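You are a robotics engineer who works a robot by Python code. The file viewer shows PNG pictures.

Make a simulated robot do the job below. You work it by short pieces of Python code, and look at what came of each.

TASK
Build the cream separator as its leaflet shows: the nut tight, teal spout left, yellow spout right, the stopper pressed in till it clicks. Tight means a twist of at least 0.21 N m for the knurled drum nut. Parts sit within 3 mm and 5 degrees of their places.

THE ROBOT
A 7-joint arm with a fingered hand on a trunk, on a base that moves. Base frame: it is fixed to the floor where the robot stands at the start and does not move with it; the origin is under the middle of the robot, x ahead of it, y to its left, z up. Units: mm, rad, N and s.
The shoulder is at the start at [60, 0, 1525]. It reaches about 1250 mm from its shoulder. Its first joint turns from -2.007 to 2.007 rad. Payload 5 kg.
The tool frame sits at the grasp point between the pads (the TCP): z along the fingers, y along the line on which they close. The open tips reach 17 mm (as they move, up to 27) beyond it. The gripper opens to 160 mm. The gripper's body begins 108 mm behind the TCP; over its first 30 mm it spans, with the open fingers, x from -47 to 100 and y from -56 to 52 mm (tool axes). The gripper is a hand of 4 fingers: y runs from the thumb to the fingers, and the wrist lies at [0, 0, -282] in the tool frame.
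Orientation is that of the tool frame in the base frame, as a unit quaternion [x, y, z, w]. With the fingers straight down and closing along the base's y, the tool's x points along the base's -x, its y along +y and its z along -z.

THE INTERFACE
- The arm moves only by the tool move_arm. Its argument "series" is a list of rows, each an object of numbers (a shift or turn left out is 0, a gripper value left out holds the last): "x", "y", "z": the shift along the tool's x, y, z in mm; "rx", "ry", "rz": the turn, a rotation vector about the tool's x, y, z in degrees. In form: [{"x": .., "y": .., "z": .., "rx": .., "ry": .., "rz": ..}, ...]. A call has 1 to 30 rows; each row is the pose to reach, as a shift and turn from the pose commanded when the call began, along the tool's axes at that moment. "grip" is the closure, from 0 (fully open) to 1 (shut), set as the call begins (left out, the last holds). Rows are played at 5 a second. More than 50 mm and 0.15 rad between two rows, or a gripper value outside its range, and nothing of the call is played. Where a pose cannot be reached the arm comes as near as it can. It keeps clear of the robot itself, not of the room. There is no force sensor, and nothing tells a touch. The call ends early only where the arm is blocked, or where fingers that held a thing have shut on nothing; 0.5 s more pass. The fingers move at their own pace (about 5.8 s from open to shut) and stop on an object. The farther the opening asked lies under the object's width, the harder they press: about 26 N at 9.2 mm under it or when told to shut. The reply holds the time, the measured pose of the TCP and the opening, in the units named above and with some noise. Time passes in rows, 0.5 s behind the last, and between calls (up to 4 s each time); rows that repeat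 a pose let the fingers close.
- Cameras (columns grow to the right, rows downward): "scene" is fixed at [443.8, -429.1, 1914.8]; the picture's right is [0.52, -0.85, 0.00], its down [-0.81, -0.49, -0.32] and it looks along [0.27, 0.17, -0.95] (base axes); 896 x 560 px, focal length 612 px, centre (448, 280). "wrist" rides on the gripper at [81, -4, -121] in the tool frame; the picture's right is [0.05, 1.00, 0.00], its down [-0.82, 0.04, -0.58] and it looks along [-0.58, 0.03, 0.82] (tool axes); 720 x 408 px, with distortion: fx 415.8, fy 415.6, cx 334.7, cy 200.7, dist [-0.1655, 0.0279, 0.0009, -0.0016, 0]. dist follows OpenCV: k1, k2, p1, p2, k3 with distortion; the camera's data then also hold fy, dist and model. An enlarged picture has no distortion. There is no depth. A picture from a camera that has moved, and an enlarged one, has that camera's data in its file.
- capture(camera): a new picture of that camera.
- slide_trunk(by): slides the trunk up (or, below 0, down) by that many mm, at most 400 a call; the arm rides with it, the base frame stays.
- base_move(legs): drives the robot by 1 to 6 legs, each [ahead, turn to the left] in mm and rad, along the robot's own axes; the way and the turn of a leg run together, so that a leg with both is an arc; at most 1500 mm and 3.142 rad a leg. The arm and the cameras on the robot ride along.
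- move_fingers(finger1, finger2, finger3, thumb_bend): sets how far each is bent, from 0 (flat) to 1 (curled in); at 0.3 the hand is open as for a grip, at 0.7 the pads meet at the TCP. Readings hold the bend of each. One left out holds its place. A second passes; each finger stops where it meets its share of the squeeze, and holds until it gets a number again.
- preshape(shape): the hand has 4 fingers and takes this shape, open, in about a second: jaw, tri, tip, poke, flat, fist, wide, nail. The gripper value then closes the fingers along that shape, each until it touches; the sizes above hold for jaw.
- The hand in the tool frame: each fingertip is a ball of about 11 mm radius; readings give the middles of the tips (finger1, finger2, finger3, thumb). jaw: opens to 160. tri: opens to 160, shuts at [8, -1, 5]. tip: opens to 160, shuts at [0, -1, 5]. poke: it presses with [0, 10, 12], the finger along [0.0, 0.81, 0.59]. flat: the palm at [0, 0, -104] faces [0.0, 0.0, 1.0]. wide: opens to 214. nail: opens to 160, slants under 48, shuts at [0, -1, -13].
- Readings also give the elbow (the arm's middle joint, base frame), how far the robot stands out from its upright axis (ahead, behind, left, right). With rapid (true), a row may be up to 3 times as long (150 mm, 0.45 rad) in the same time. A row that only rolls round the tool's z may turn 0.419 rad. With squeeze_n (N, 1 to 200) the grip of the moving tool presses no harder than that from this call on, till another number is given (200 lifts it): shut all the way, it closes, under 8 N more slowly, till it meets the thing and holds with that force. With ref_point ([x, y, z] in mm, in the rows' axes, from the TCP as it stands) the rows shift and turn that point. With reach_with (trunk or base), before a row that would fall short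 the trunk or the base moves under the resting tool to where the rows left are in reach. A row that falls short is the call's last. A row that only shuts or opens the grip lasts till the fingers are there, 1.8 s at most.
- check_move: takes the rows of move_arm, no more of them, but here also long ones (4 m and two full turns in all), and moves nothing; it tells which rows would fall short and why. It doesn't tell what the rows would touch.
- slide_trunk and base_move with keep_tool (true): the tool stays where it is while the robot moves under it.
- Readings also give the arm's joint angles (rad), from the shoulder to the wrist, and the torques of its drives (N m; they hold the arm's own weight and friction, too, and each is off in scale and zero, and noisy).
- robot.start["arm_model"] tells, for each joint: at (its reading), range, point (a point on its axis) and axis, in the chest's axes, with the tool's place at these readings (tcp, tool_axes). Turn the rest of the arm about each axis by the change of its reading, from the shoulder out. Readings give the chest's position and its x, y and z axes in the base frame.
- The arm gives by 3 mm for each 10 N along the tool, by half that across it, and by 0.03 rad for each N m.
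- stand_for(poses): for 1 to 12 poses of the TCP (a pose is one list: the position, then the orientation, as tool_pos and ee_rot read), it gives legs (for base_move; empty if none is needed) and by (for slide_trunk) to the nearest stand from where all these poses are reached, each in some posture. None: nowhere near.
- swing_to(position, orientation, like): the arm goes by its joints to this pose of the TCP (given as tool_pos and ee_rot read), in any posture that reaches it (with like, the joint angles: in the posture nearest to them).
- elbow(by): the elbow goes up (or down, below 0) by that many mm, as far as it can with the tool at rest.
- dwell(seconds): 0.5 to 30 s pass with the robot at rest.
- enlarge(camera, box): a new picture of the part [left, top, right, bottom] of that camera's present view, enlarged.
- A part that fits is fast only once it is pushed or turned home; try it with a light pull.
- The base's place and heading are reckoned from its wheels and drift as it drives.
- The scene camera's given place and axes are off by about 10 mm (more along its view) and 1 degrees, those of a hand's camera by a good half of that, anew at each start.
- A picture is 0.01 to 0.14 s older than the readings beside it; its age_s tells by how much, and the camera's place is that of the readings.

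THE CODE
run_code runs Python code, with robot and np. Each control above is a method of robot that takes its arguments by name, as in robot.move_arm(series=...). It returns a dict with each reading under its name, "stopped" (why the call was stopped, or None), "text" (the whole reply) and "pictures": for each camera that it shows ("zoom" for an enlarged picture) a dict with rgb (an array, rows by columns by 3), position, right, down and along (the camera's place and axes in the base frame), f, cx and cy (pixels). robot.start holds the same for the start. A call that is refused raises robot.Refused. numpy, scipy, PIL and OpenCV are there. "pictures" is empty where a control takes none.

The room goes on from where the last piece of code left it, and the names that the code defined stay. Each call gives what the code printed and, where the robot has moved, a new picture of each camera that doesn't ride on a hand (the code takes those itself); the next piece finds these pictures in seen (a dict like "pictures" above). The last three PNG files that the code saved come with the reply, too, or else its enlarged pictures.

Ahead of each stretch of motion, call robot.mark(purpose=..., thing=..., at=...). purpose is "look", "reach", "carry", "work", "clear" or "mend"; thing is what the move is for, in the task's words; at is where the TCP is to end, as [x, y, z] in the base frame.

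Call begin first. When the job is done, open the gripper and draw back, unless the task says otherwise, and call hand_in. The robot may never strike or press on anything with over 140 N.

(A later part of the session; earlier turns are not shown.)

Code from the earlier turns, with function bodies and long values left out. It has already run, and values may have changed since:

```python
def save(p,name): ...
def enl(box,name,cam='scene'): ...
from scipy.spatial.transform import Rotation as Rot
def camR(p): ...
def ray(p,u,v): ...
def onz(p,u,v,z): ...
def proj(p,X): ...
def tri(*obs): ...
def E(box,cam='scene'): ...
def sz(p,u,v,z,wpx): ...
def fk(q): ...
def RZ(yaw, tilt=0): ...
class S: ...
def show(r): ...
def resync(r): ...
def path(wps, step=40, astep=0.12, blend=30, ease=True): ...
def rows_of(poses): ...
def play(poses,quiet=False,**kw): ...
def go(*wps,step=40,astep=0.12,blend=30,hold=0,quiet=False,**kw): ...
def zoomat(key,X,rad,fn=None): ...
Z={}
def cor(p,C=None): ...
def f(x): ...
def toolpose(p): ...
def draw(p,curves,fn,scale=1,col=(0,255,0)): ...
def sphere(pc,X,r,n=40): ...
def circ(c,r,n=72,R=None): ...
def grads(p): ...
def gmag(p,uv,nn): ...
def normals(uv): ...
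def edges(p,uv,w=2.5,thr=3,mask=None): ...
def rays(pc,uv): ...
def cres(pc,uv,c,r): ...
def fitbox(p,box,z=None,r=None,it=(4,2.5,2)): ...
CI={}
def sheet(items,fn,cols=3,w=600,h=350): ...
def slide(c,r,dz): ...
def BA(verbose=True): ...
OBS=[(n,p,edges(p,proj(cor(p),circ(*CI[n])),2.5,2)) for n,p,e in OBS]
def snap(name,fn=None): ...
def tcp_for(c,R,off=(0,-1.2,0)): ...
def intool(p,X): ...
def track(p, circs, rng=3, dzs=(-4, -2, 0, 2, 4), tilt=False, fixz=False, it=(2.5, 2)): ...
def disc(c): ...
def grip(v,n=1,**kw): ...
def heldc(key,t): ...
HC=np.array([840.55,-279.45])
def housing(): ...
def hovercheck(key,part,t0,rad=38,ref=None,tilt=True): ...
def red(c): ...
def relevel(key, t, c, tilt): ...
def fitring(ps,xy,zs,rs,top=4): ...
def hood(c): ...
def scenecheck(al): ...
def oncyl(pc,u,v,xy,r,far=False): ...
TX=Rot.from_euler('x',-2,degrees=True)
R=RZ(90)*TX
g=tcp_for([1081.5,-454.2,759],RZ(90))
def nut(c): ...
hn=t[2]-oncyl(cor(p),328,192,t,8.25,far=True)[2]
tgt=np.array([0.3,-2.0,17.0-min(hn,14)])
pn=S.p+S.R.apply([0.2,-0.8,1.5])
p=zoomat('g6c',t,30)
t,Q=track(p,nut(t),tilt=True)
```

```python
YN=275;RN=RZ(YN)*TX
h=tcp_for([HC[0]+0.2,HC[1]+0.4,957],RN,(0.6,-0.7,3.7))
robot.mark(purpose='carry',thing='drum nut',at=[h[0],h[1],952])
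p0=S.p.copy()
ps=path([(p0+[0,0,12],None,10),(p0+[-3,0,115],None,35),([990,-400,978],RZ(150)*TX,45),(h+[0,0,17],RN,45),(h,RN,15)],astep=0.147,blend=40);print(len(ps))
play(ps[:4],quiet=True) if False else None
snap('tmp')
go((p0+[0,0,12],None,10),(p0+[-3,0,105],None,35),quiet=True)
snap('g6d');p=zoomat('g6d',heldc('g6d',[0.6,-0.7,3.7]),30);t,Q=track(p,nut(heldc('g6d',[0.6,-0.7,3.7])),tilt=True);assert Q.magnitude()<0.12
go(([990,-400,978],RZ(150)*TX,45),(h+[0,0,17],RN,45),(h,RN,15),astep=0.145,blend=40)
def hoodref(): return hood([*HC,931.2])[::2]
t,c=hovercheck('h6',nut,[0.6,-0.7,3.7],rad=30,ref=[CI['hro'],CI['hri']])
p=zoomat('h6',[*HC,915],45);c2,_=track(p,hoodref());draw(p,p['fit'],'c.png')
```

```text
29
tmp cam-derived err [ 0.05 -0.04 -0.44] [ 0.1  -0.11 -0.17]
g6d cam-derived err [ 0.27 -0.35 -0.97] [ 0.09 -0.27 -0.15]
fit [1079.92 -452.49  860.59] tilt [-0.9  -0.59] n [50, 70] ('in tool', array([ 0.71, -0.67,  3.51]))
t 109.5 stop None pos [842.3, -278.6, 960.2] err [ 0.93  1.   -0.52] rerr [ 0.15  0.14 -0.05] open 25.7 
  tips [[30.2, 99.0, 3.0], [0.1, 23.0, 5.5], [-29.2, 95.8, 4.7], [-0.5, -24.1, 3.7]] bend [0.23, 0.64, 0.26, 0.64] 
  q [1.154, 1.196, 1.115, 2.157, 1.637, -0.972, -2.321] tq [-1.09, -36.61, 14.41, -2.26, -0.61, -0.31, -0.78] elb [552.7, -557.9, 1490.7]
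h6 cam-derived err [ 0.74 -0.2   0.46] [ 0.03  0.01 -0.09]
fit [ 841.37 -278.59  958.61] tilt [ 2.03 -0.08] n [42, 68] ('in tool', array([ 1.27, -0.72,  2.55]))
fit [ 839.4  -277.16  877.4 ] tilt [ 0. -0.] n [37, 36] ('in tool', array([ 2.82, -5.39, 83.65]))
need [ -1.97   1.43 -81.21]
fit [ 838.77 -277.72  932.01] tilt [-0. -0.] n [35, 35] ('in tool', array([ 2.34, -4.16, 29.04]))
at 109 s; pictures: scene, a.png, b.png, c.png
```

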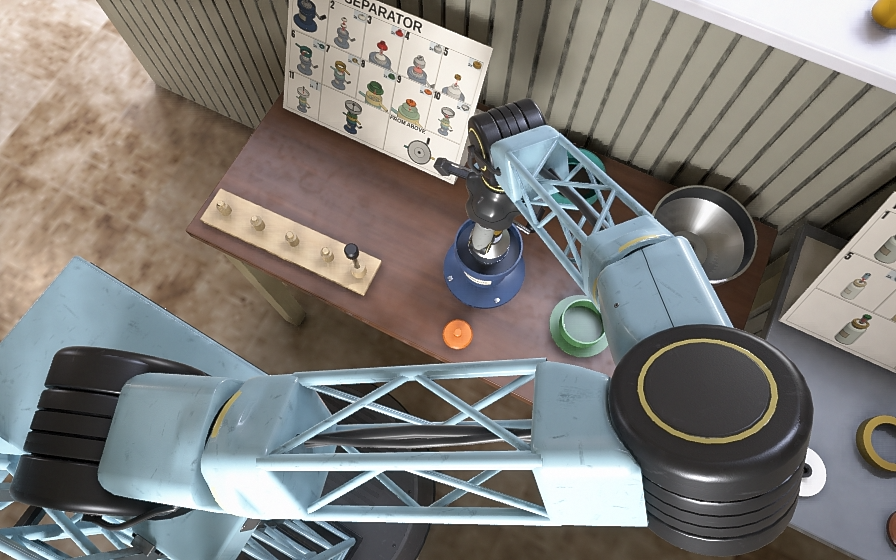

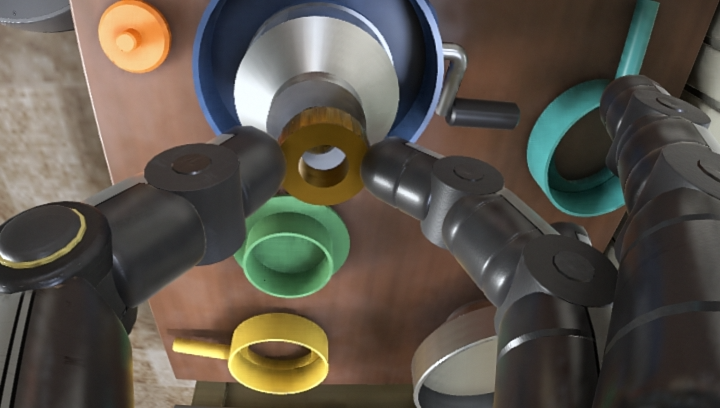

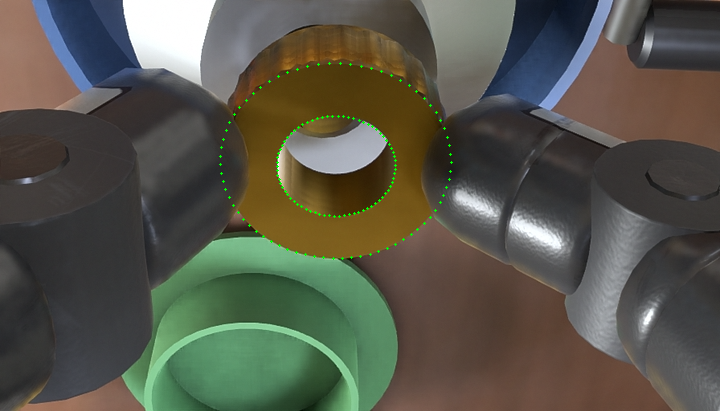

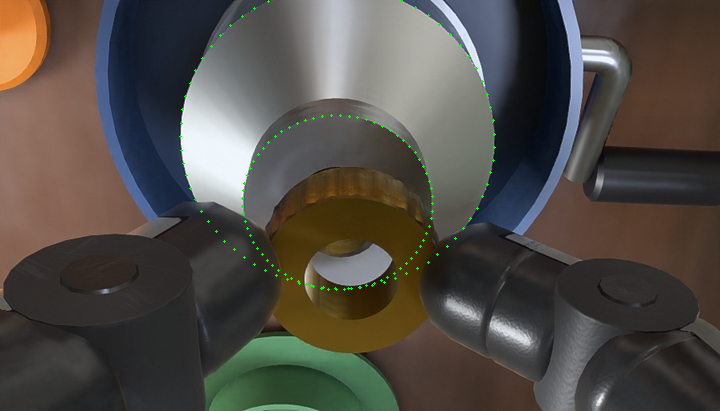

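```python
def addobs(p,ns,**k):
    t,Q=track(p,[CI[n] for n in ns],**k)
    for n,uv in zip(ns,p['fit']):
        e=edges(p,uv,1.5,2)
        if len(e)>8: OBS.append((n,p,e))
for k in ('h1','h2','h3','h4','h5'): addobs(Z[k+'H'],['fl','hro','hri'])
addobs(Z['h1bP'],['sp'])
addobs(Z['h6H'],['hro','hri']);addobs(Z['n0H'],['hro','hri']);addobs(Z['n0T'],['to','ti']);addobs(Z['n0N'],['no','ni']);addobs(Z['g6aP'],['no','ni'])
addobs(Z['g1aR'],['rr','ro','ri'])
Z['h6G']=zoomat('h6',CI['go'][0],65);addobs(Z['h6G'],['go','gi','gf'])
Z['h6Y']=zoomat('h6',CI['yo'][0]+[-30,0,0],75);addobs(Z['h6Y'],['yo','yi'])
Z['h6T']=zoomat('h6',CI['to'][0],80);addobs(Z['h6T'],['to','ti'])
Z['h6F']=zoomat('h6',CI['ff'][0],40);addobs(Z['h6F'],['ff','ft'])
Z['h6C']=zoomat('h6',[970,-310,800],50)
BA()
p=zoomat('scene',[*HC,940],45,'a.png')
```

```text
fit [ 840.6  -277.69  877.4 ] tilt [-0.  0.] n [38, 25, 37] ('in tool', array([-0.29, -1.14, 74.6 ]))
fit [ 840.85 -278.92  877.35] tilt [-0.  0.] n [30, 25, 35] ('in tool', array([ 1.57, -2.21, 73.27]))
fit [ 840.63 -278.42  877.55] tilt [-0.  0.] n [37, 24, 36] ('in tool', array([ 0.63, -2.49, 73.53]))
fit [ 840.51 -278.64  878.41] tilt [-0.  0.] n [31, 26, 35] ('in tool', array([-0.04, -2.12, 72.63]))
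fit [ 840.91 -278.39  877.58] tilt [-0. -0.] n [34, 22, 25] ('in tool', array([ 0.27, -2.18, 85.56]))
fit [ 840.98 -278.76  939.32] tilt [-0.  0.] n [68] ('in tool', array([  0.57,  -1.65, -44.13]))
fit [ 839.4  -277.16  877.4 ] tilt [ 0. -0.] n [37, 36] ('in tool', array([ 2.82, -5.39, 83.65]))
fit [ 841.84 -276.97  876.85] tilt [-0.  0.] n [59, 57] ('in tool', array([-44.67,  91.47, 107.89]))
fit [1106.69 -341.48  786.37] tilt [-0. -0.] n [53, 53] ('in tool', array([-112.31, -172.35,  199.09]))
fit [1083.52 -451.66  755.22] tilt [-0. -0.] n [72, 72] ('in tool', array([  -4.2 , -203.61,  230.41]))
fit [1083.78 -451.58  755.1 ] tilt [-0. -0.] n [72, 72] ('in tool', array([-2.86, -4.08, 34.45]))
fit [682.7  160.97 770.5 ] tilt [-0. -0.] n [56, 71, 71] ('in tool', array([-80.16,  -3.06,   2.7 ]))
fit [ 833.88 -498.54  784.51] tilt [-0. -0.] n [71, 72, 24] ('in tool', array([-217.33,  -33.04,  175.51]))
fit [ 832.78 -673.81  787.52] tilt [-0. -0.] n [72, 71] ('in tool', array([-391.86,  -49.01,  171.84]))
fit [1104.12 -341.9   787.16] tilt [-0. -0.] n [41, 41] ('in tool', array([-84.39, 249.53, 182.77]))
fit [ 695.36 -300.3   752.42] tilt [ 0. -0.] n [60, 59] ('in tool', array([  -7.99, -155.14,  203.48]))
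115.31216838982408 {'w': array([ 4.61,  4.71, 11.7 , -4.35, -5.01, -1.04]), 's': array([-5.23,  6.5 ,  6.98,  6.61,  7.45,  2.46]), 'o': array([-0.18, -0.81,  3.45]), 'n': {'g1a': array([-0.13,  0.91, -0.63, -0.02,  0.17,  0.02]), 'g6a': array([-0.3 , -0.2 , -0.07, -0.08,  0.15,  0.06]), 'h1': array([ 0.21, -0.77,  0.41, -0.23, -0.23, -0.13]), 'h1b': array([ 0.09,  0.39,  0.54,  0.17, -0.11,  0.04]), 'h2': array([-0.02,  0.31,  0.48,  0.34, -0.11,  0.04]), 'h3': array([ 0.17, -0.13,  0.29,  0.09, -0.16, -0.04]), 'h4': array([ 0.25,  0.08, -0.35,  0.05, -0.09, -0.03]), 'h5': array([-0.07, -0.14,  0.28,  0.  ,  0.01, -0.01]), 'h6': array([ 0.47, -0.27, -0.34,  0.7 ,  1.06,  0.42]), 'n0': array([-0.55, -0.95, -0.02, -0.43,  0.65,  0.16]), 'p1': array([-0.3 ,  0.27, -0.58,  0.48, -0.41, -0.15]), 'p2': array([ 0.33,  0.88, -0.13,  0.45,  0.45, -0.4 ]), 'p3': array([-0.27,  0.94,  0.29,  0.73, -0.48,  1.21]), 'p4': array([-0.14, -1.04,  0.25, -0.32,  0.38, -0.31]), 'start': array([ 0.3 , -0.28, -0.39, -0.38, -0.24, -0.19])}} tipr [10.03 12.03] sd [0.26 0.34 0.66 0.53 0.76 0.9 ] wtool [-10.33   5.16   6.84]
tipres [ 0.79  0.22  0.09  0.02 -0.04 -0.12  0.47 -0.91 -1.04 -0.59 -0.39 -0.31  0.4  -0.41 -0.2   0.04 -0.42 -0.75 -0.37  0.16  0.03  0.42  0.64  0.85]
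hro [ 840.53 -277.71  876.64] 62.01
hri [ 840.53 -277.71  876.59] 58.85
fl [ 840.53 -277.71  877.66] 37.09
cb [ 840.53 -277.71  877.58] 25.94
sp [ 840.53 -277.71  939.65] 6.02
go [ 835.57 -498.82  783.74] 44.01
gi [ 835.57 -498.82  783.69] 40.88
gf [ 835.57 -498.82  751.67] 62.04
yo [ 835.14 -673.85  786.68] 62.06
yi [ 835.14 -673.85  786.67] 58.81
to [1104.97 -341.19  786.26] 62.09
ti [1104.97 -341.19  786.37] 58.93
no [1082.65 -451.3   754.61] 16.03
ni [1082.65 -451.3   754.63] 8.3
bo [1087.61 -609.77  838.08] 101.58
bi [1087.61 -609.77  839.57] 96.38
boss [1087.61 -609.77  769.6 ] 13.05
bfl [1087.61 -609.77  751.57] 41.98
ff [ 696.79 -301.15  752.57] 26.01
ft [ 696.79 -301.15  765.53] 6.52
st [704.39 -66.85 871.2 ] 10.02
sh [704.47 -66.79 782.88] 15.05
d3 [698.47   1.26 768.47] 29.06
d3t [698.47   1.26 784.64] 13.0
d2 [687.68  81.57 768.66] 29.09
d1 [671.39 240.15 769.56] 29.0
ro [681.47 161.98 793.55] 13.0
ri [681.47 161.98 793.56] 8.71
rr [681.47 161.98 769.5 ] 28.96
ho [804.3  116.65 794.08] 19.12
hi [804.3  116.65 794.1 ] 8.64
at 109 s; pictures: a.png
```

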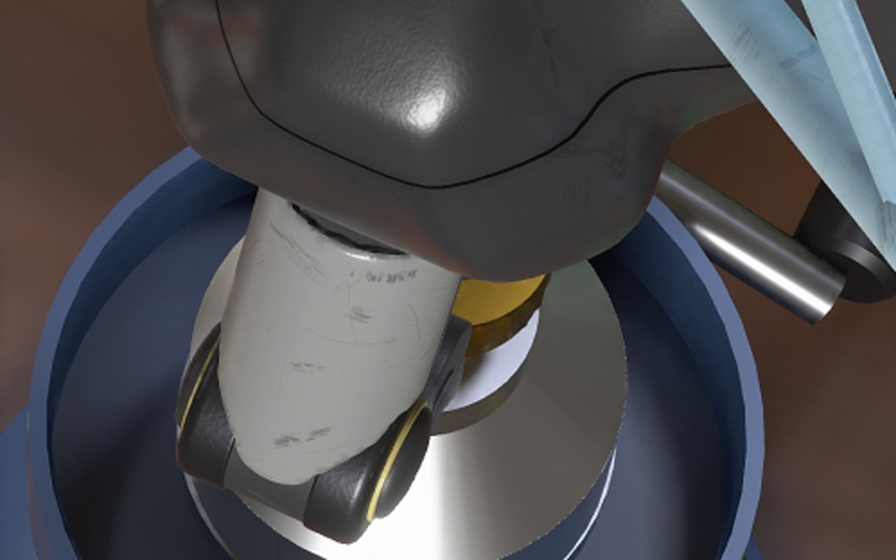

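```python
HC=CI['sp'][0][:2].copy()
def nut(c): c=np.array(c,float);return [(c,16.0),(c,8.28),(c-[0,0,12],8.28)]
p=Z['h6P'];t,Q=track(p,nut(heldc('h6',[0.3,0,4.3])),tilt=True,it=(3,2.5,2));draw(p,p['fit'],'a.png',2)
t,Q=track(p,nut(heldc('h6',[0.3,0,4.3])),tilt=False,it=(3,2.5,2))
print('need',HC-t[:2]);draw(p,p['fit']+[(proj(cor(p),circ([*HC,939.65],6)),(255,0,0)),(proj(cor(p),circ([*HC,937.65],8)),(255,0,0))],'b.png',2)
```

```text
fit [ 842.76 -280.35  955.71] tilt [-0.01  0.06] n [44, 68, 29] ('in tool', array([-0.61,  0.41,  5.49]))
fit [ 842.75 -280.33  955.75] tilt [0. 0.] n [43, 69, 29] ('in tool', array([-0.59,  0.4 ,  5.45]))
need [-2.22  2.62]
at 109 s; pictures: a.png, b.png
```

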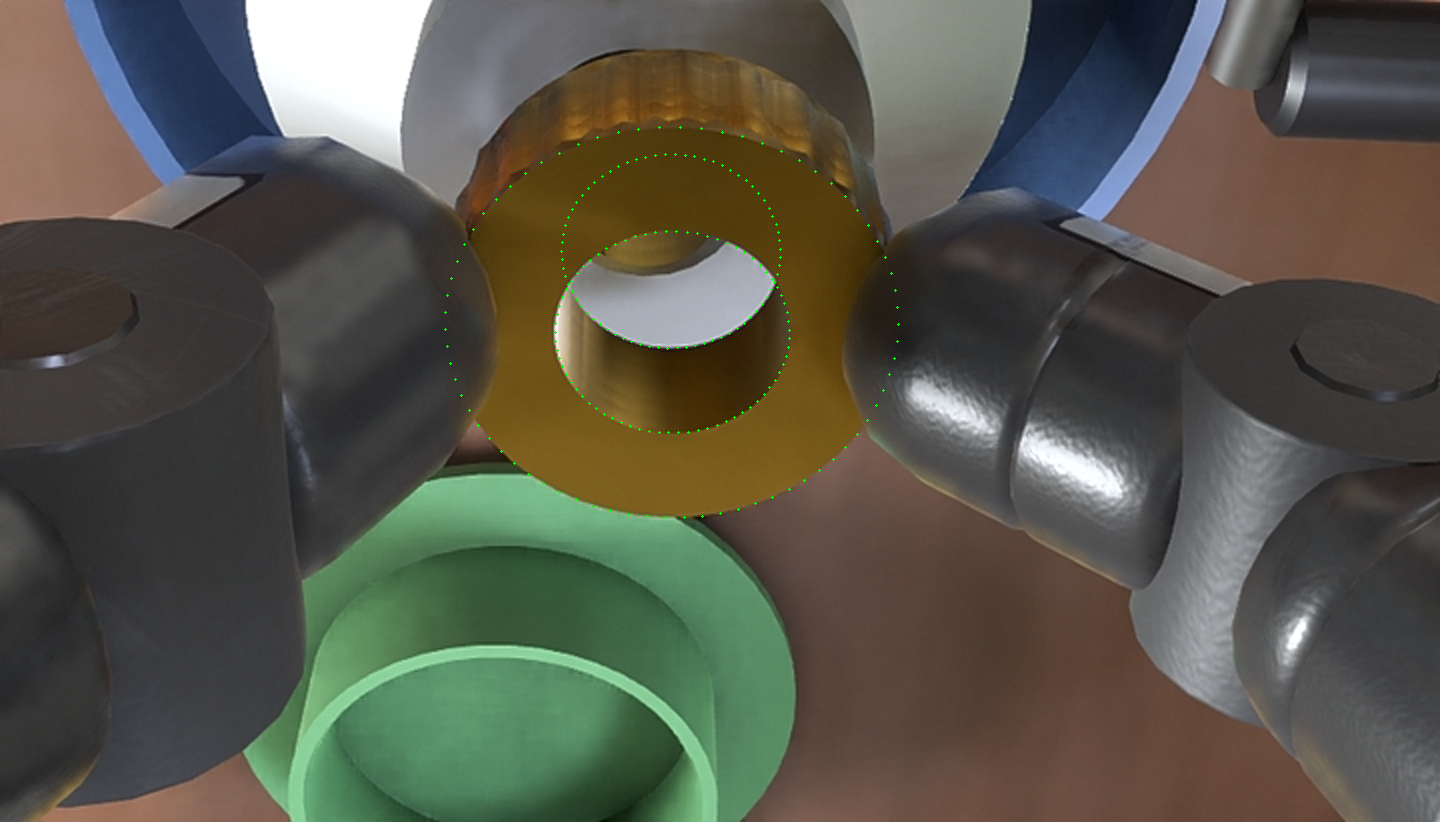

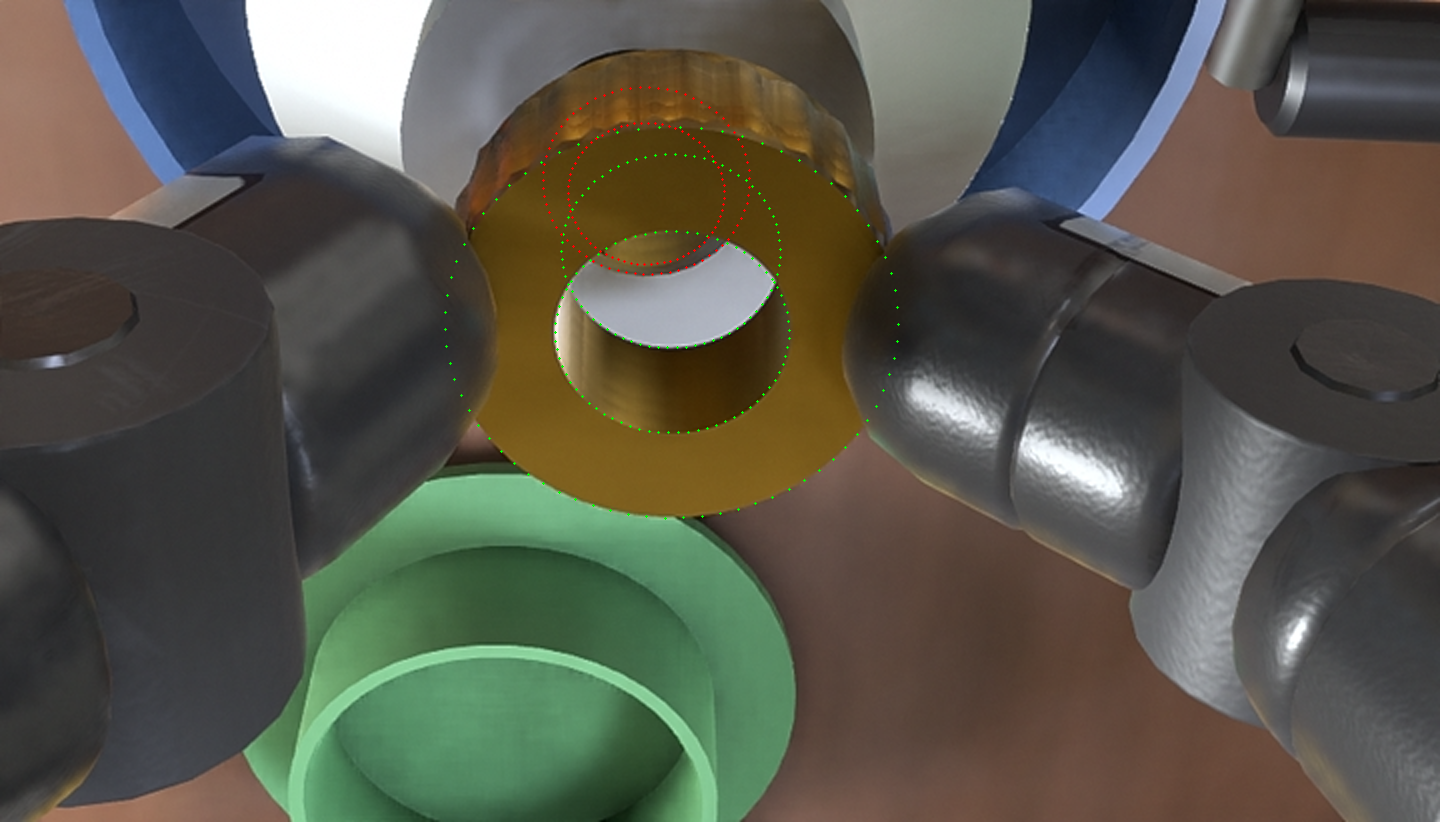

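```python
p0=S.p+[-2.1,2.2,0]
play([(p0+[0,0,-d],S.R) for d in (1.5,3.5,5.5,7.5,9.5)])
def nutcheck(key,fn='b.png',fa='a.png'):
    snap(key,fa)
    p=zoomat(key,[*HC,925],42);c,_=track(p,hood([*HC,930.8])[::2]);f1=p['fit']
    q=zoomat(key,heldc(key,[0,0,8]),24);t,Q=track(q,nut(heldc(key,[0,0.2,4.4]))[:2],tilt=False,it=(3,2.5,2));draw(q,q['fit'],fn);Z[key+'P']=q;Z[key+'H']=p
    print('nut-hood',t-c);return t,c
t,c=nutcheck('h6b')
```

```text
t 110.7 stop None pos [840.1, -276.2, 953.9] err [0.83 1.2  2.68] rerr [ 0.16 -0.02 -0.05] open 25.6 
  tips [[30.2, 99.0, 3.0], [0.1, 23.0, 5.5], [-29.2, 95.8, 4.7], [-0.5, -24.1, 3.7]] bend [0.23, 0.64, 0.26, 0.64] 
  q [1.147, 1.203, 1.103, 2.162, 1.62, -0.963, -2.304] tq [-1.84, -34.15, 11.36, -2.4, -0.68, -0.15, -0.88] elb [560.9, -555.2, 1487.1]
h6b cam-derived err [ 0.62 -0.14  2.83] [ 0.06 -0.05 -0.12]
fit [ 839.78 -278.55  931.15] tilt [ 0. -0.] n [36, 25] ('in tool', array([-1.02, -1.02, 22.88]))
fit [ 840.32 -277.76  950.21] tilt [0. 0.] n [47, 68] ('in tool', array([-0.26,  0.27,  3.85]))
nut-hood [ 0.54  0.79 19.06]
at 111 s; pictures: scene, a.png, b.png
```

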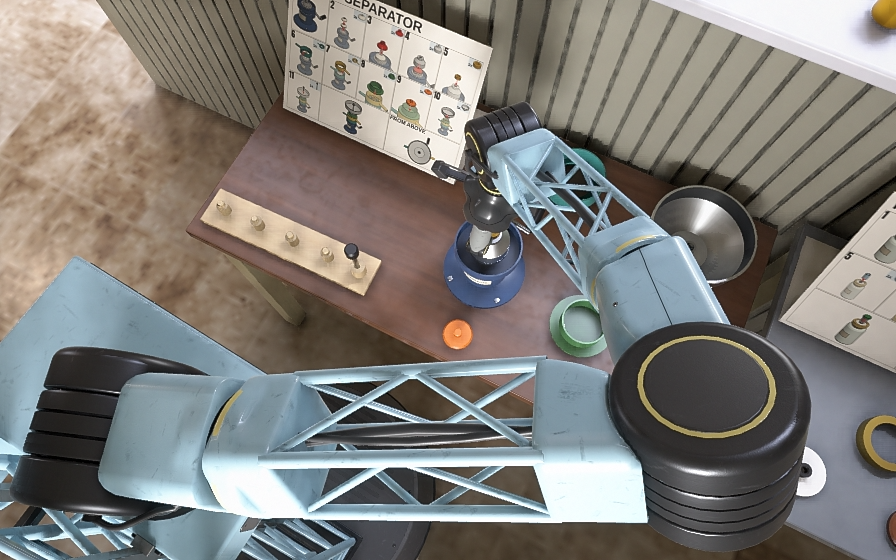

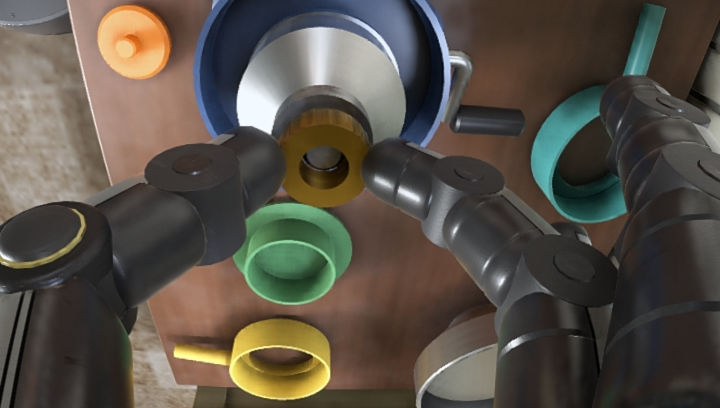

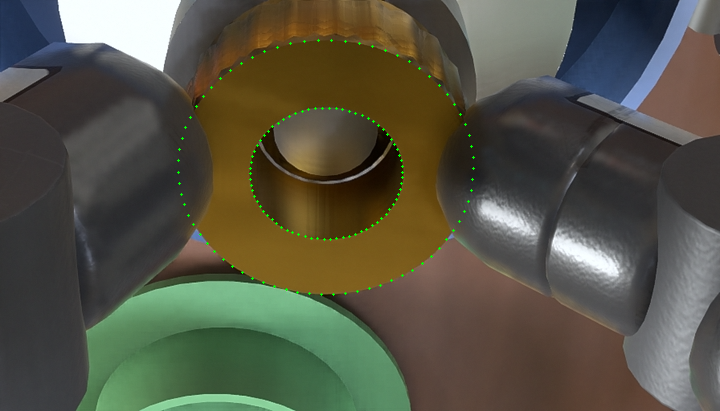

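```python
robot.mark(purpose='work',thing='drum nut',at=[S.p[0],S.p[1],946])
def screw(deg,dz=0,dxy=(0,0),per=8.3,**kw):
    global YN
    n=int(np.ceil(abs(deg)/per));ps=[(S.p+np.r_[dxy,-dz]*(i+1)/n,RZ(YN-deg*(i+1)/n)*TX) for i in range(n)]
    YN-=deg;return play(ps,**kw)
screw(115,0.5)
t,c=nutcheck('h6c')
```

```text
t 113.8 stop None pos [842.0, -276.6, 953.1] err [2.73 0.8  2.38] rerr [-0.13 -0.21 -0.03] open 26.1 
  tips [[30.2, 99.0, 3.0], [0.1, 23.0, 5.5], [-29.2, 95.8, 4.7], [-0.5, -24.1, 3.7]] bend [0.23, 0.64, 0.26, 0.64] 
  q [1.082, 1.159, 1.054, 2.136, 1.672, -0.965, -0.302] tq [-1.62, -33.25, 9.45, -0.29, 0.1, -0.95, -0.78] elb [581.1, -535.3, 1502.7]
h6c cam-derived err [2.03 1.13 2.42] [-0.24 -0.07 -0.  ]
fit [ 840.49 -277.18  931.09] tilt [-0.  0.] n [36, 28] ('in tool', array([-0.51,  0.28, 22.08]))
fit [ 841.2  -276.61  949.41] tilt [-0. -0.] n [51, 69] ('in tool', array([0.01, 0.21, 3.74]))
nut-hood [ 0.71  0.56 18.32]
at 114 s; pictures: scene, a.png, b.png
```

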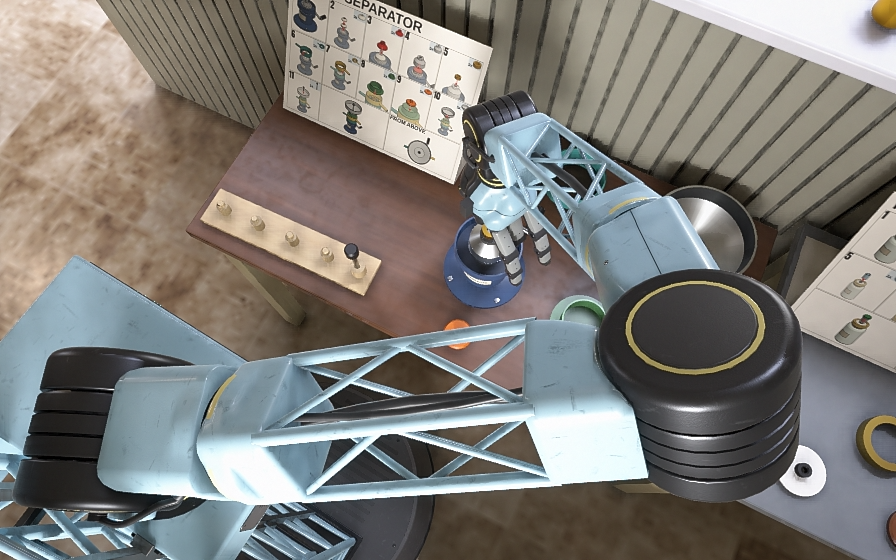

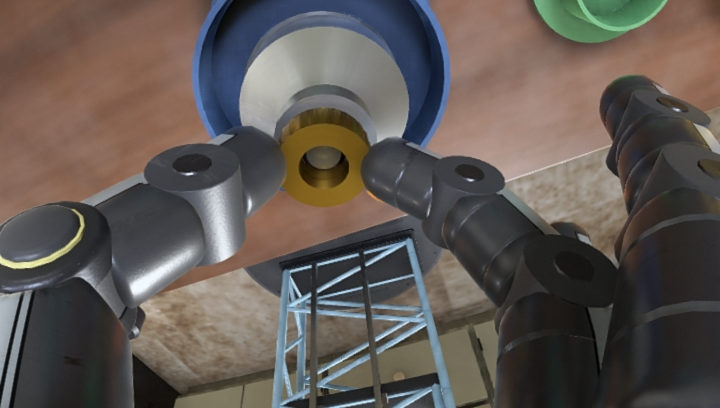

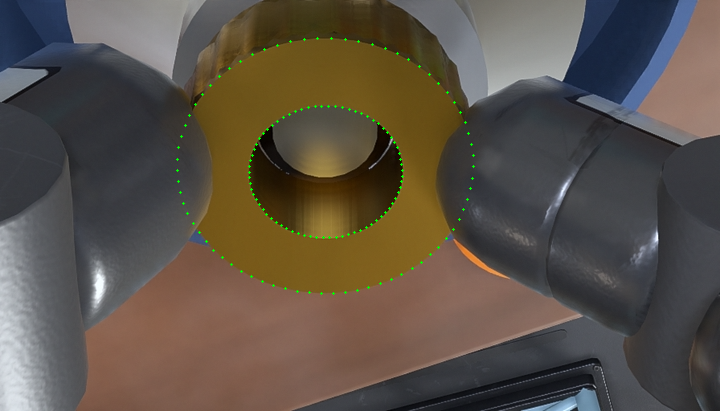

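```python
r=screw(190,0.8,(0.7,0.3))
print(r['joints allow a turn about the tool\'s z of'])
t,c=nutcheck('h6d')
```

```text
t 118.8 stop None pos [839.6, -278.2, 952.3] err [-0.37 -1.1   2.38] rerr [-0.19  0.11  0.09] open 26.1 
  tips [[30.2, 99.0, 3.0], [0.2, 23.2, 4.3], [-29.2, 95.8, 4.7], [-0.5, -24.1, 3.7]] bend [0.23, 0.64, 0.26, 0.64] 
  q [0.948, 0.96, 0.808, 2.143, 1.871, -0.635, 2.89] tq [-2.32, -34.79, 9.37, -4.71, -0.6, 0.28, -0.84] elb [602.5, -468.0, 1587.7]
[0.873, -5.934]
h6d cam-derived err [ 0.38 -0.37  2.58] [-0.25 -0.02  0.1 ]
fit [ 839.95 -278.17  931.64] tilt [ 0. -0.] n [37, 26] ('in tool', array([ 0.05, -1.46, 20.82]))
fit [ 840.26 -277.44  949.03] tilt [ 0. -0.] n [50, 71] ('in tool', array([ 0.1 , -0.12,  3.47]))
nut-hood [ 0.31  0.73 17.38]
at 119 s; pictures: scene, a.png, b.png
```

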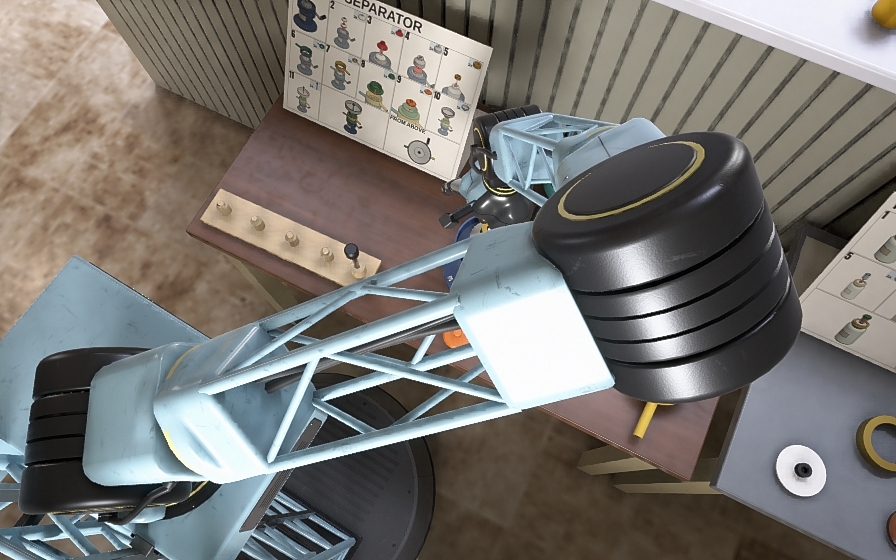

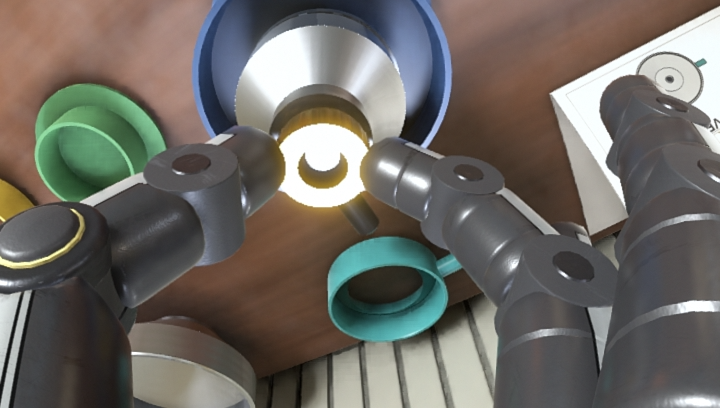

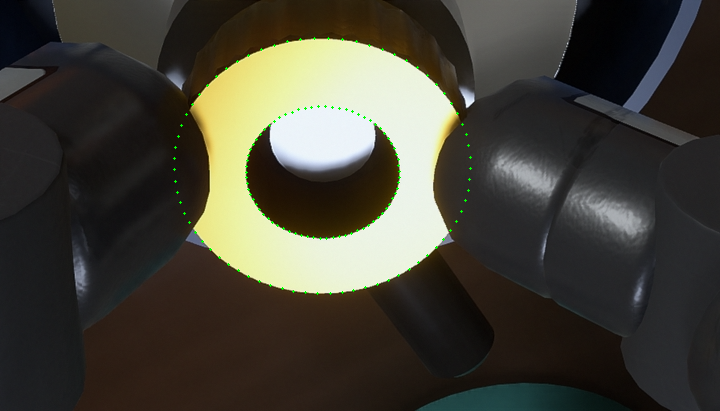

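```python
NXY=np.array([840.1,-277.8])
def rollrows(y0,y1,p0,p1,per=23):
    n=int(np.ceil(abs(y1-y0)/per));w=np.ones(n) if n<3 else np.r_[.5,np.ones(n-1),.5];s=np.cumsum(w)/w.sum()
    return [(p0+(p1-p0)*k,RZ(y0+(y1-y0)*k)) for k in s]
def rewind(z,y1=295):
    global YN
    pn=np.r_[NXY,z];ph=np.r_[NXY,S.p[2]]
    ps=[(S.p,S.R),(S.p,S.R),(ph,RZ(YN))]+rollrows(YN,y1,ph,pn)
    r=play(ps,grip=0.71,quiet=True);YN=y1;return r
rewind(949.0)
show(S.last)
snap('h6e','a.png')
q=zoomat('h6e',[*HC,945],26);t,Q=track(q,nut([*HC,948.5])[:2]);draw(q,q['fit'],'b.png')
```

```text
t 124.7 stop None pos [841.7, -277.4, 948.4] err [ 1.6  0.4 -0.6] rerr [-0.03 -0.25  0.16] open 48.1 
  tips [[29.2, 124.4, -14.7], [-0.2, 32.5, 5.3], [-30.3, 124.5, -14.9], [-0.1, -36.1, 4.3]] bend [0.02, 0.59, 0.02, 0.58] 
  q [1.141, 1.232, 1.108, 2.138, 1.634, -1.004, -2.677] tq [-2.17, -37.06, 13.95, -2.13, -0.54, -0.4, -0.84] elb [561.7, -558.4, 1474.1]
h6e cam-derived err [ 1.03  0.01 -0.47] [ 0.1  -0.24  0.05]
fit [ 841.03 -276.76  948.52] tilt [0. 0.] n [70, 71] ('in tool', array([0.98, 0.35, 0.02]))
at 125 s; pictures: scene, a.png, b.png
```

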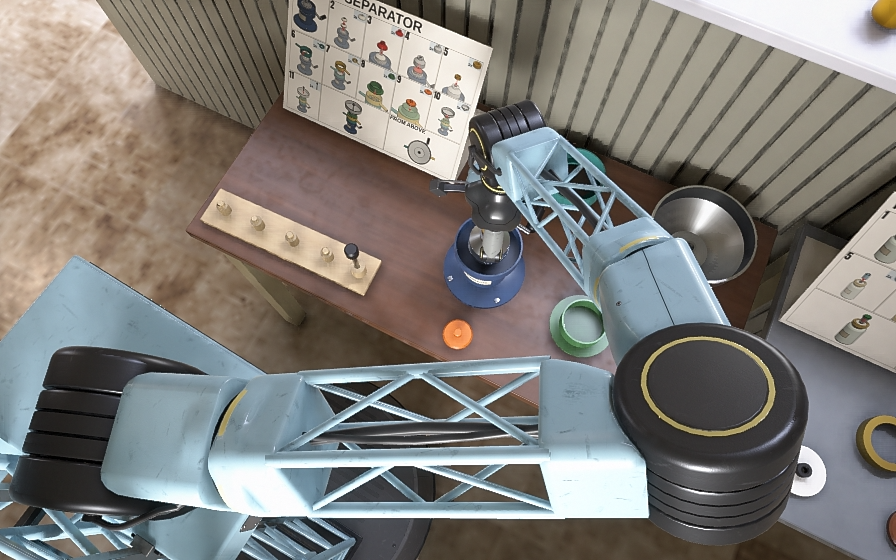

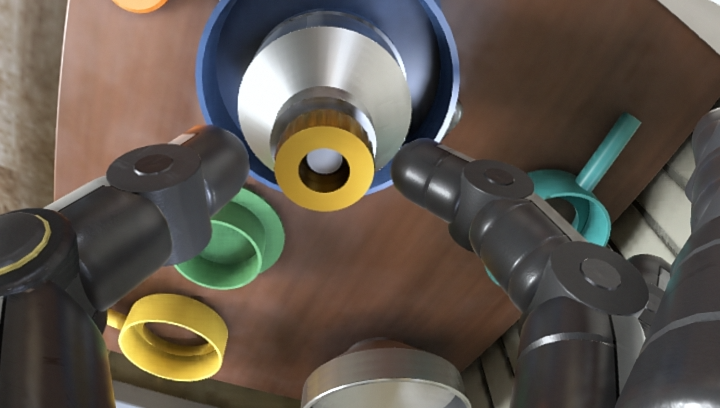

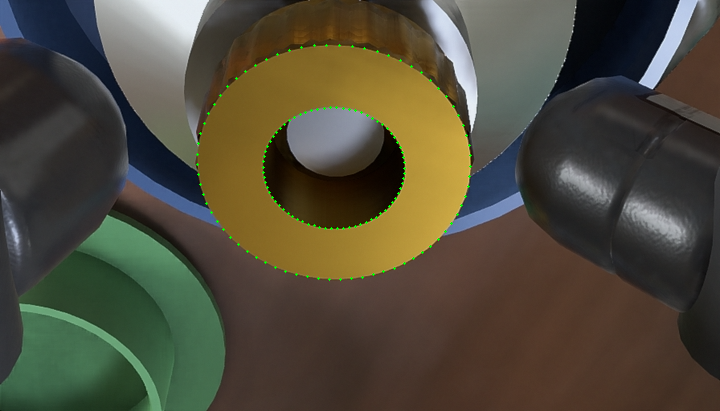

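```python
NXY=np.array([840.0,-277.4])
def turn(deg,per=20,**kw):
    global YN
    r=play(rollrows(YN,YN-deg,S.p,np.r_[NXY,S.p[2]-deg/360*2],per),quiet=True,**kw);YN-=deg
    print('yaw',YN,'t',r['t'],'err',np.array(r['tool_pos'])-S.p,'rerr',np.degrees((Rot.from_quat(r['ee_rot'])*S.R.inv()).as_rotvec()),'tq',r['joint torques'],'q7',r['joint angles'][6],'tips',r['fingertips'][1],r['fingertips'][3]);return r
def close(sq=14): return play([(np.r_[NXY,S.p[2]],S.R)]*3,grip=1,squeeze_n=sq,quiet=True)
r=close();print(r['opening'],r['t'])
r=turn(165)
if abs(r['joint torques'][6]+0.84)<0.13: r=turn(160)
t,c=nutcheck('h6f')
```

```text
25.5 127.5
yaw 130 t 130.0 err [1.   0.1  0.12] rerr [ 0.05  0.1  -0.41] tq [-0.64, -37.9, 13.37, -3.39, -0.33, -1.07, -0.84] q7 0.195 tips [0.8, 22.1, 5.9] [0.1, -24.3, 4.4]
yaw -30 t 132.2 err [ 1.1  -0.2  -0.69] rerr [ 0.05 -0.25 -0.27] tq [-0.9, -38.17, 7.48, -5.27, -0.49, -1.1, -0.83] q7 2.866 tips [0.8, 22.1, 5.9] [0.1, -24.3, 4.4]
h6f cam-derived err [ 1.76 -0.54  0.32] [ 0.14 -0.32 -0.39]
fit [ 840.51 -278.71  932.05] tilt [0. 0.] n [34, 27] ('in tool', array([ 0.74, -1.38, 15.45]))
fit [ 840.85 -277.97  947.77] tilt [-0.  0.] n [54, 70] ('in tool', array([ 0.76, -0.48, -0.26]))
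nut-hood [ 0.34  0.74 15.71]
at 132 s; pictures: scene, a.png, b.png
```

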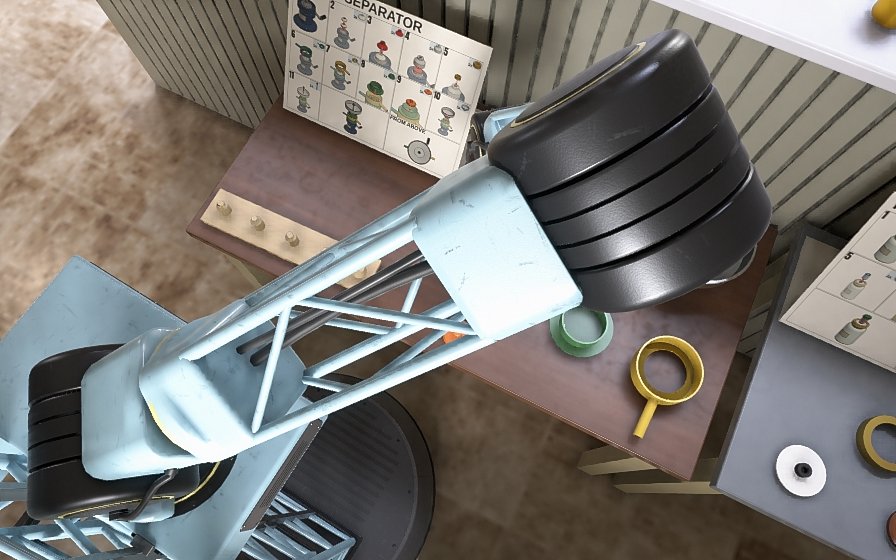

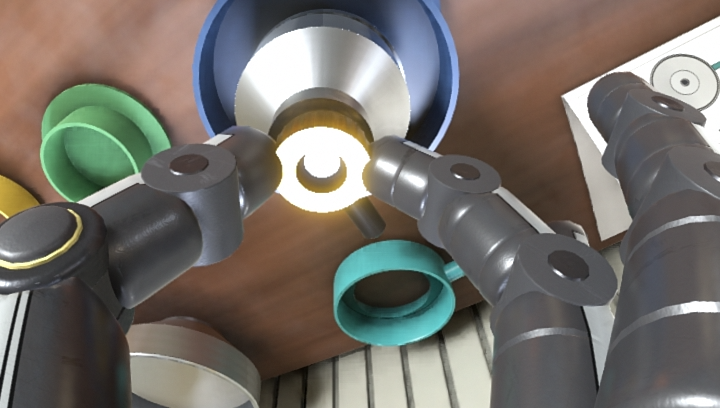

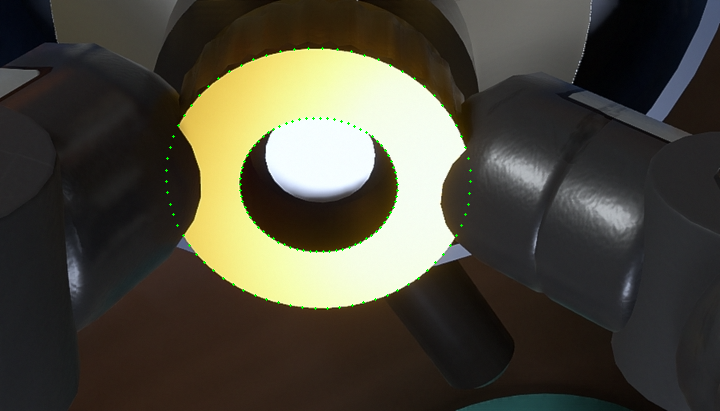

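```python
rewind(948.2,305);close()
r=turn(170)
if abs(r['joint torques'][6]+0.84)<0.13: r=turn(170)
t,c=nutcheck('h6g')
```

```text
yaw 135 t 143.0 err [ 1.6  -1.1  -1.46] rerr [-0.09 -0.21 -0.54] tq [-1.26, -35.86, 10.62, -1.44, 0.04, -1.29, -0.81] q7 0.112 tips [0.4, 24.2, 5.5] [0.2, -26.3, 3.8]
yaw -35 t 145.5 err [0.8  1.   0.09] rerr [ 0.11 -0.03 -0.28] tq [-0.98, -38.91, 7.88, -5.83, -0.66, -0.5, -0.86] q7 2.932 tips [0.4, 24.2, 5.5] [0.2, -26.3, 3.8]
h6g cam-derived err [ 0.12 -0.23 -0.38] [ 0.12 -0.01 -0.22]
fit [ 839.68 -278.5   930.86] tilt [ 0. -0.] n [30, 24] ('in tool', array([-0.15, -0.99, 15.07]))
fit [ 840.08 -277.77  944.51] tilt [0. 0.] n [55, 71] ('in tool', array([-0.05, -0.14,  1.42]))
nut-hood [ 0.4   0.73 13.64]
at 145 s; pictures: scene, a.png, b.png
```

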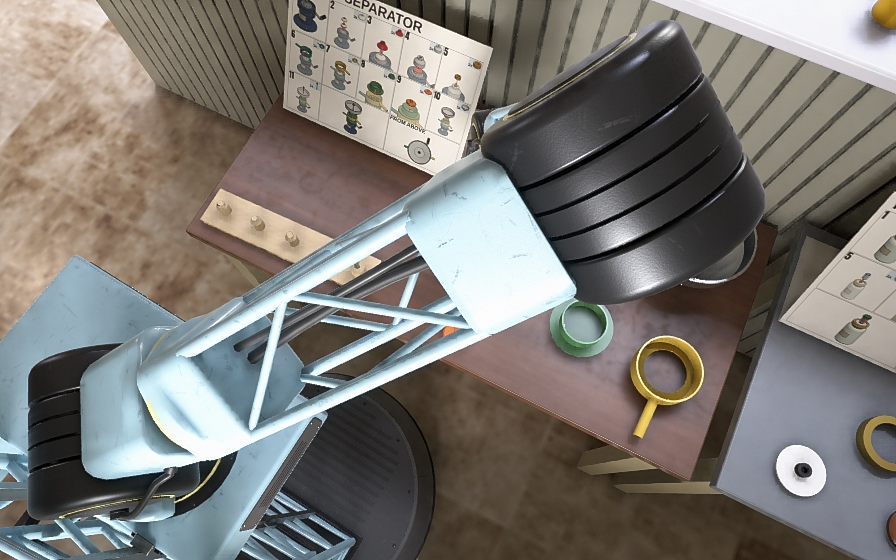

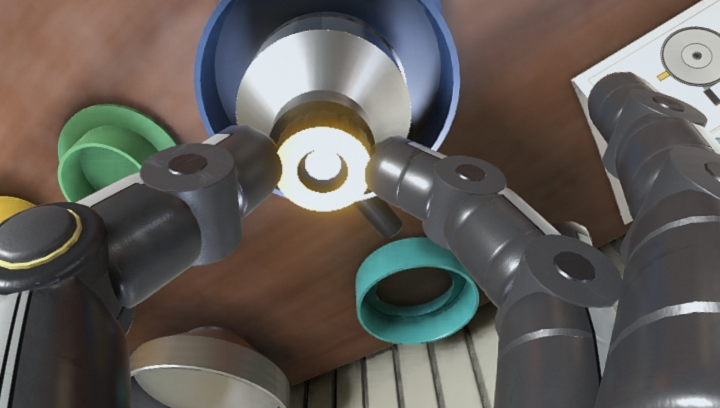

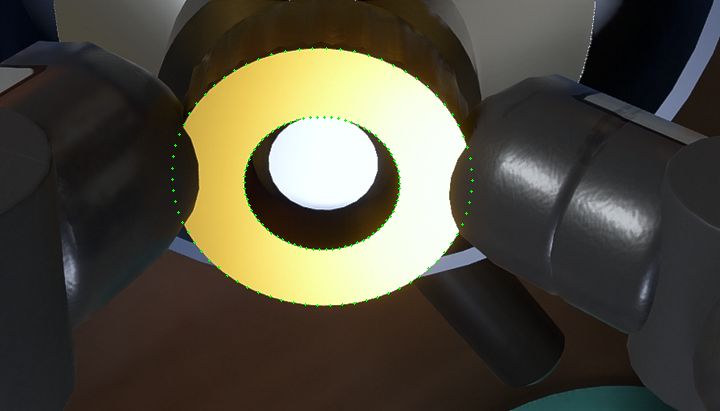

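```python
rewind(948.2,305)
r=play([(S.p,S.R)]*6,grip=1,squeeze_n=20);tq0=r['joint torques'][6]
r=turn(200)
t,c=nutcheck('h6h')
print([l[2]['joint torques'][6] for l in S.log])
```

```text
t 154.0 stop None pos [839.8, -277.5, 948.4] err [-0.2 -0.1  0.2] rerr [0.15 0.05 0.08] open 24.3 
  tips [[30.5, 95.6, 4.4], [-0.1, 23.9, 6.3], [-30.6, 101.8, 2.0], [0.7, -23.1, 3.5]] bend [0.26, 0.64, 0.19, 0.64] 
  q [1.126, 1.206, 1.087, 2.138, 1.655, -0.979, -2.854] tq [-2.13, -37.07, 15.25, -2.91, -0.69, 0.09, -0.86] elb [570.0, -550.7, 1483.3]
yaw 105 t 156.9 err [-0.4   3.2   2.41] rerr [ 0.41 -0.03  0.11] tq [1.82, -36.79, 7.06, -5.6, -1.1, -2.26, -0.66] q7 0.607 tips [0.2, 22.0, 5.3] [-0.3, -23.3, 4.5]
h6h cam-derived err [-2.13  2.35  1.89] [ 0.39 -0.1  -0.07]
fit [ 838.81 -278.78  930.84] tilt [-0. -0.] n [34, 28] ('in tool', array([ 3.96,  0.11, 18.12]))
fit [ 839.39 -278.28  943.66] tilt [-0.  0.] n [44, 67] ('in tool', array([ 3.54, -0.62,  5.3 ]))
nut-hood [ 0.58  0.5  12.82]
[-0.91, -0.84, -0.89, -0.86, -0.86, -0.88, -0.78, -0.83, -0.84, -0.8, -0.81, -0.86, -0.87, -0.83, -0.87, -0.84, -0.82, -0.82, -0.89, -0.86, -0.87, -0.82, -0.87, -0.91, -0.87, -0.8, -0.89, -0.86, -0.85, -0.83, -0.88, -0.82, -0.82, -0.85, -0.83, -0.89, -0.81, -0.85, -0.84, -0.87, -0.9, -0.78, -0.88, -0.78, -0.84, -0.84, -0.84, -0.91, -0.84, -0.83, -0.81, -0.84, -0.81, -0.86, -0.85, -0.86, -0.66]
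at 157 s; pictures: scene, a.png, b.png
```

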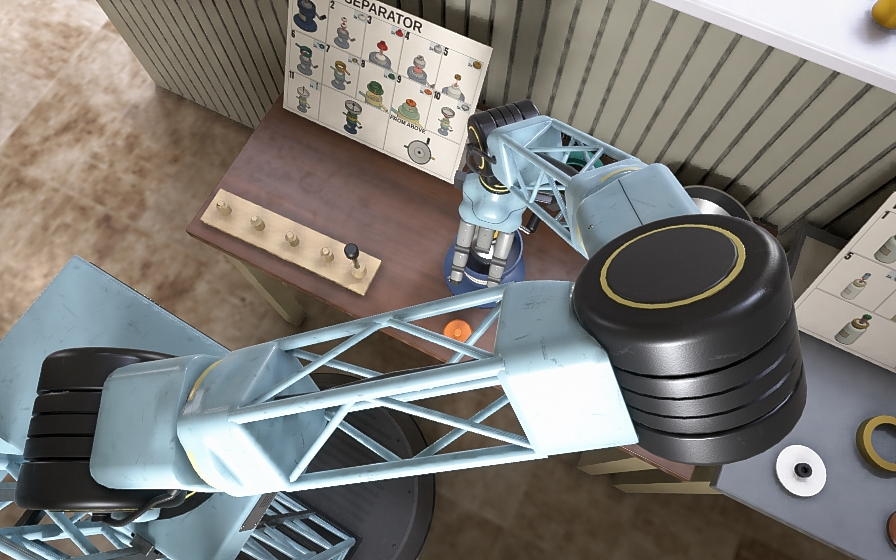

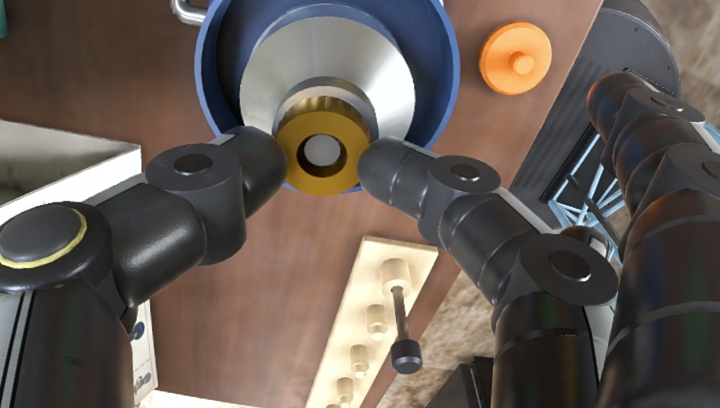

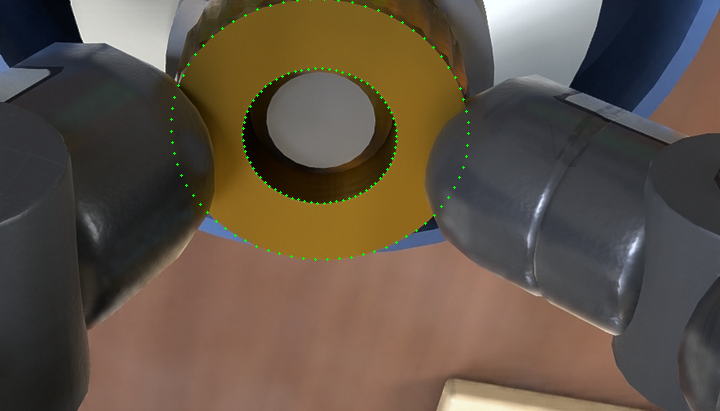

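```python
play([(S.p,S.R),(np.r_[NXY,947.1],S.R),(np.r_[NXY,946.2],S.R)],grip=0.73)
snap('h6i','a.png')
p=zoomat('h6i',[*HC,925],42);c,_=track(p,hood([*HC,930.8])[::2])
q=zoomat('h6i',[*HC,938],26);t,Q=track(q,nut([*HC,943.3])[:2]);f1=q['fit'];s_,_=track(q,[CI['sp']]);draw(q,f1+q['fit']+[(proj(cor(q),circ(t-[0,0,12],16.2)),(255,0,0)),(proj(cor(q),circ(c,19.1)),(0,255,255))],'b.png',2);print(t-c,t-s_);Z['h6iP']=q
p=zoomat('scene',[*HC,935],45,'c.png')
```

```text
t 159.1 stop None pos [839.9, -276.8, 946.8] err [-0.1  0.6  0.6] rerr [ 0.25 -0.05  0.11] open 44.3 
  tips [[30.2, 123.6, -14.3], [0.0, 32.2, 6.0], [-30.1, 120.2, -9.3], [-0.2, -35.2, 3.0]] bend [0.02, 0.59, 0.05, 0.59] 
  q [1.03, 1.066, 0.937, 2.138, 1.758, -0.798, 0.606] tq [-1.48, -36.51, 11.54, -3.74, -0.51, -0.54, -0.84] elb [592.5, -508.9, 1544.9]
h6i cam-derived err [-2.05  0.86  1.53] [ 0.26  0.16 -0.02]
fit [ 839.07 -277.45  931.33] tilt [0. 0.] n [41, 42] ('in tool', array([ 1.26, -0.86, 16.38]))
fit [ 839.71 -277.01  944.32] tilt [-0.  0.] n [70, 66] ('in tool', array([ 0.92, -1.58,  3.4 ]))
fit [ 839.66 -276.77  940.02] tilt [-0. -0.] n [72] ('in tool', array([ 0.7, -1.6,  7.7]))
[ 0.64  0.45 12.99] [ 0.05 -0.24  4.3 ]
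at 159 s; pictures: scene, a.png, b.png, c.png
```

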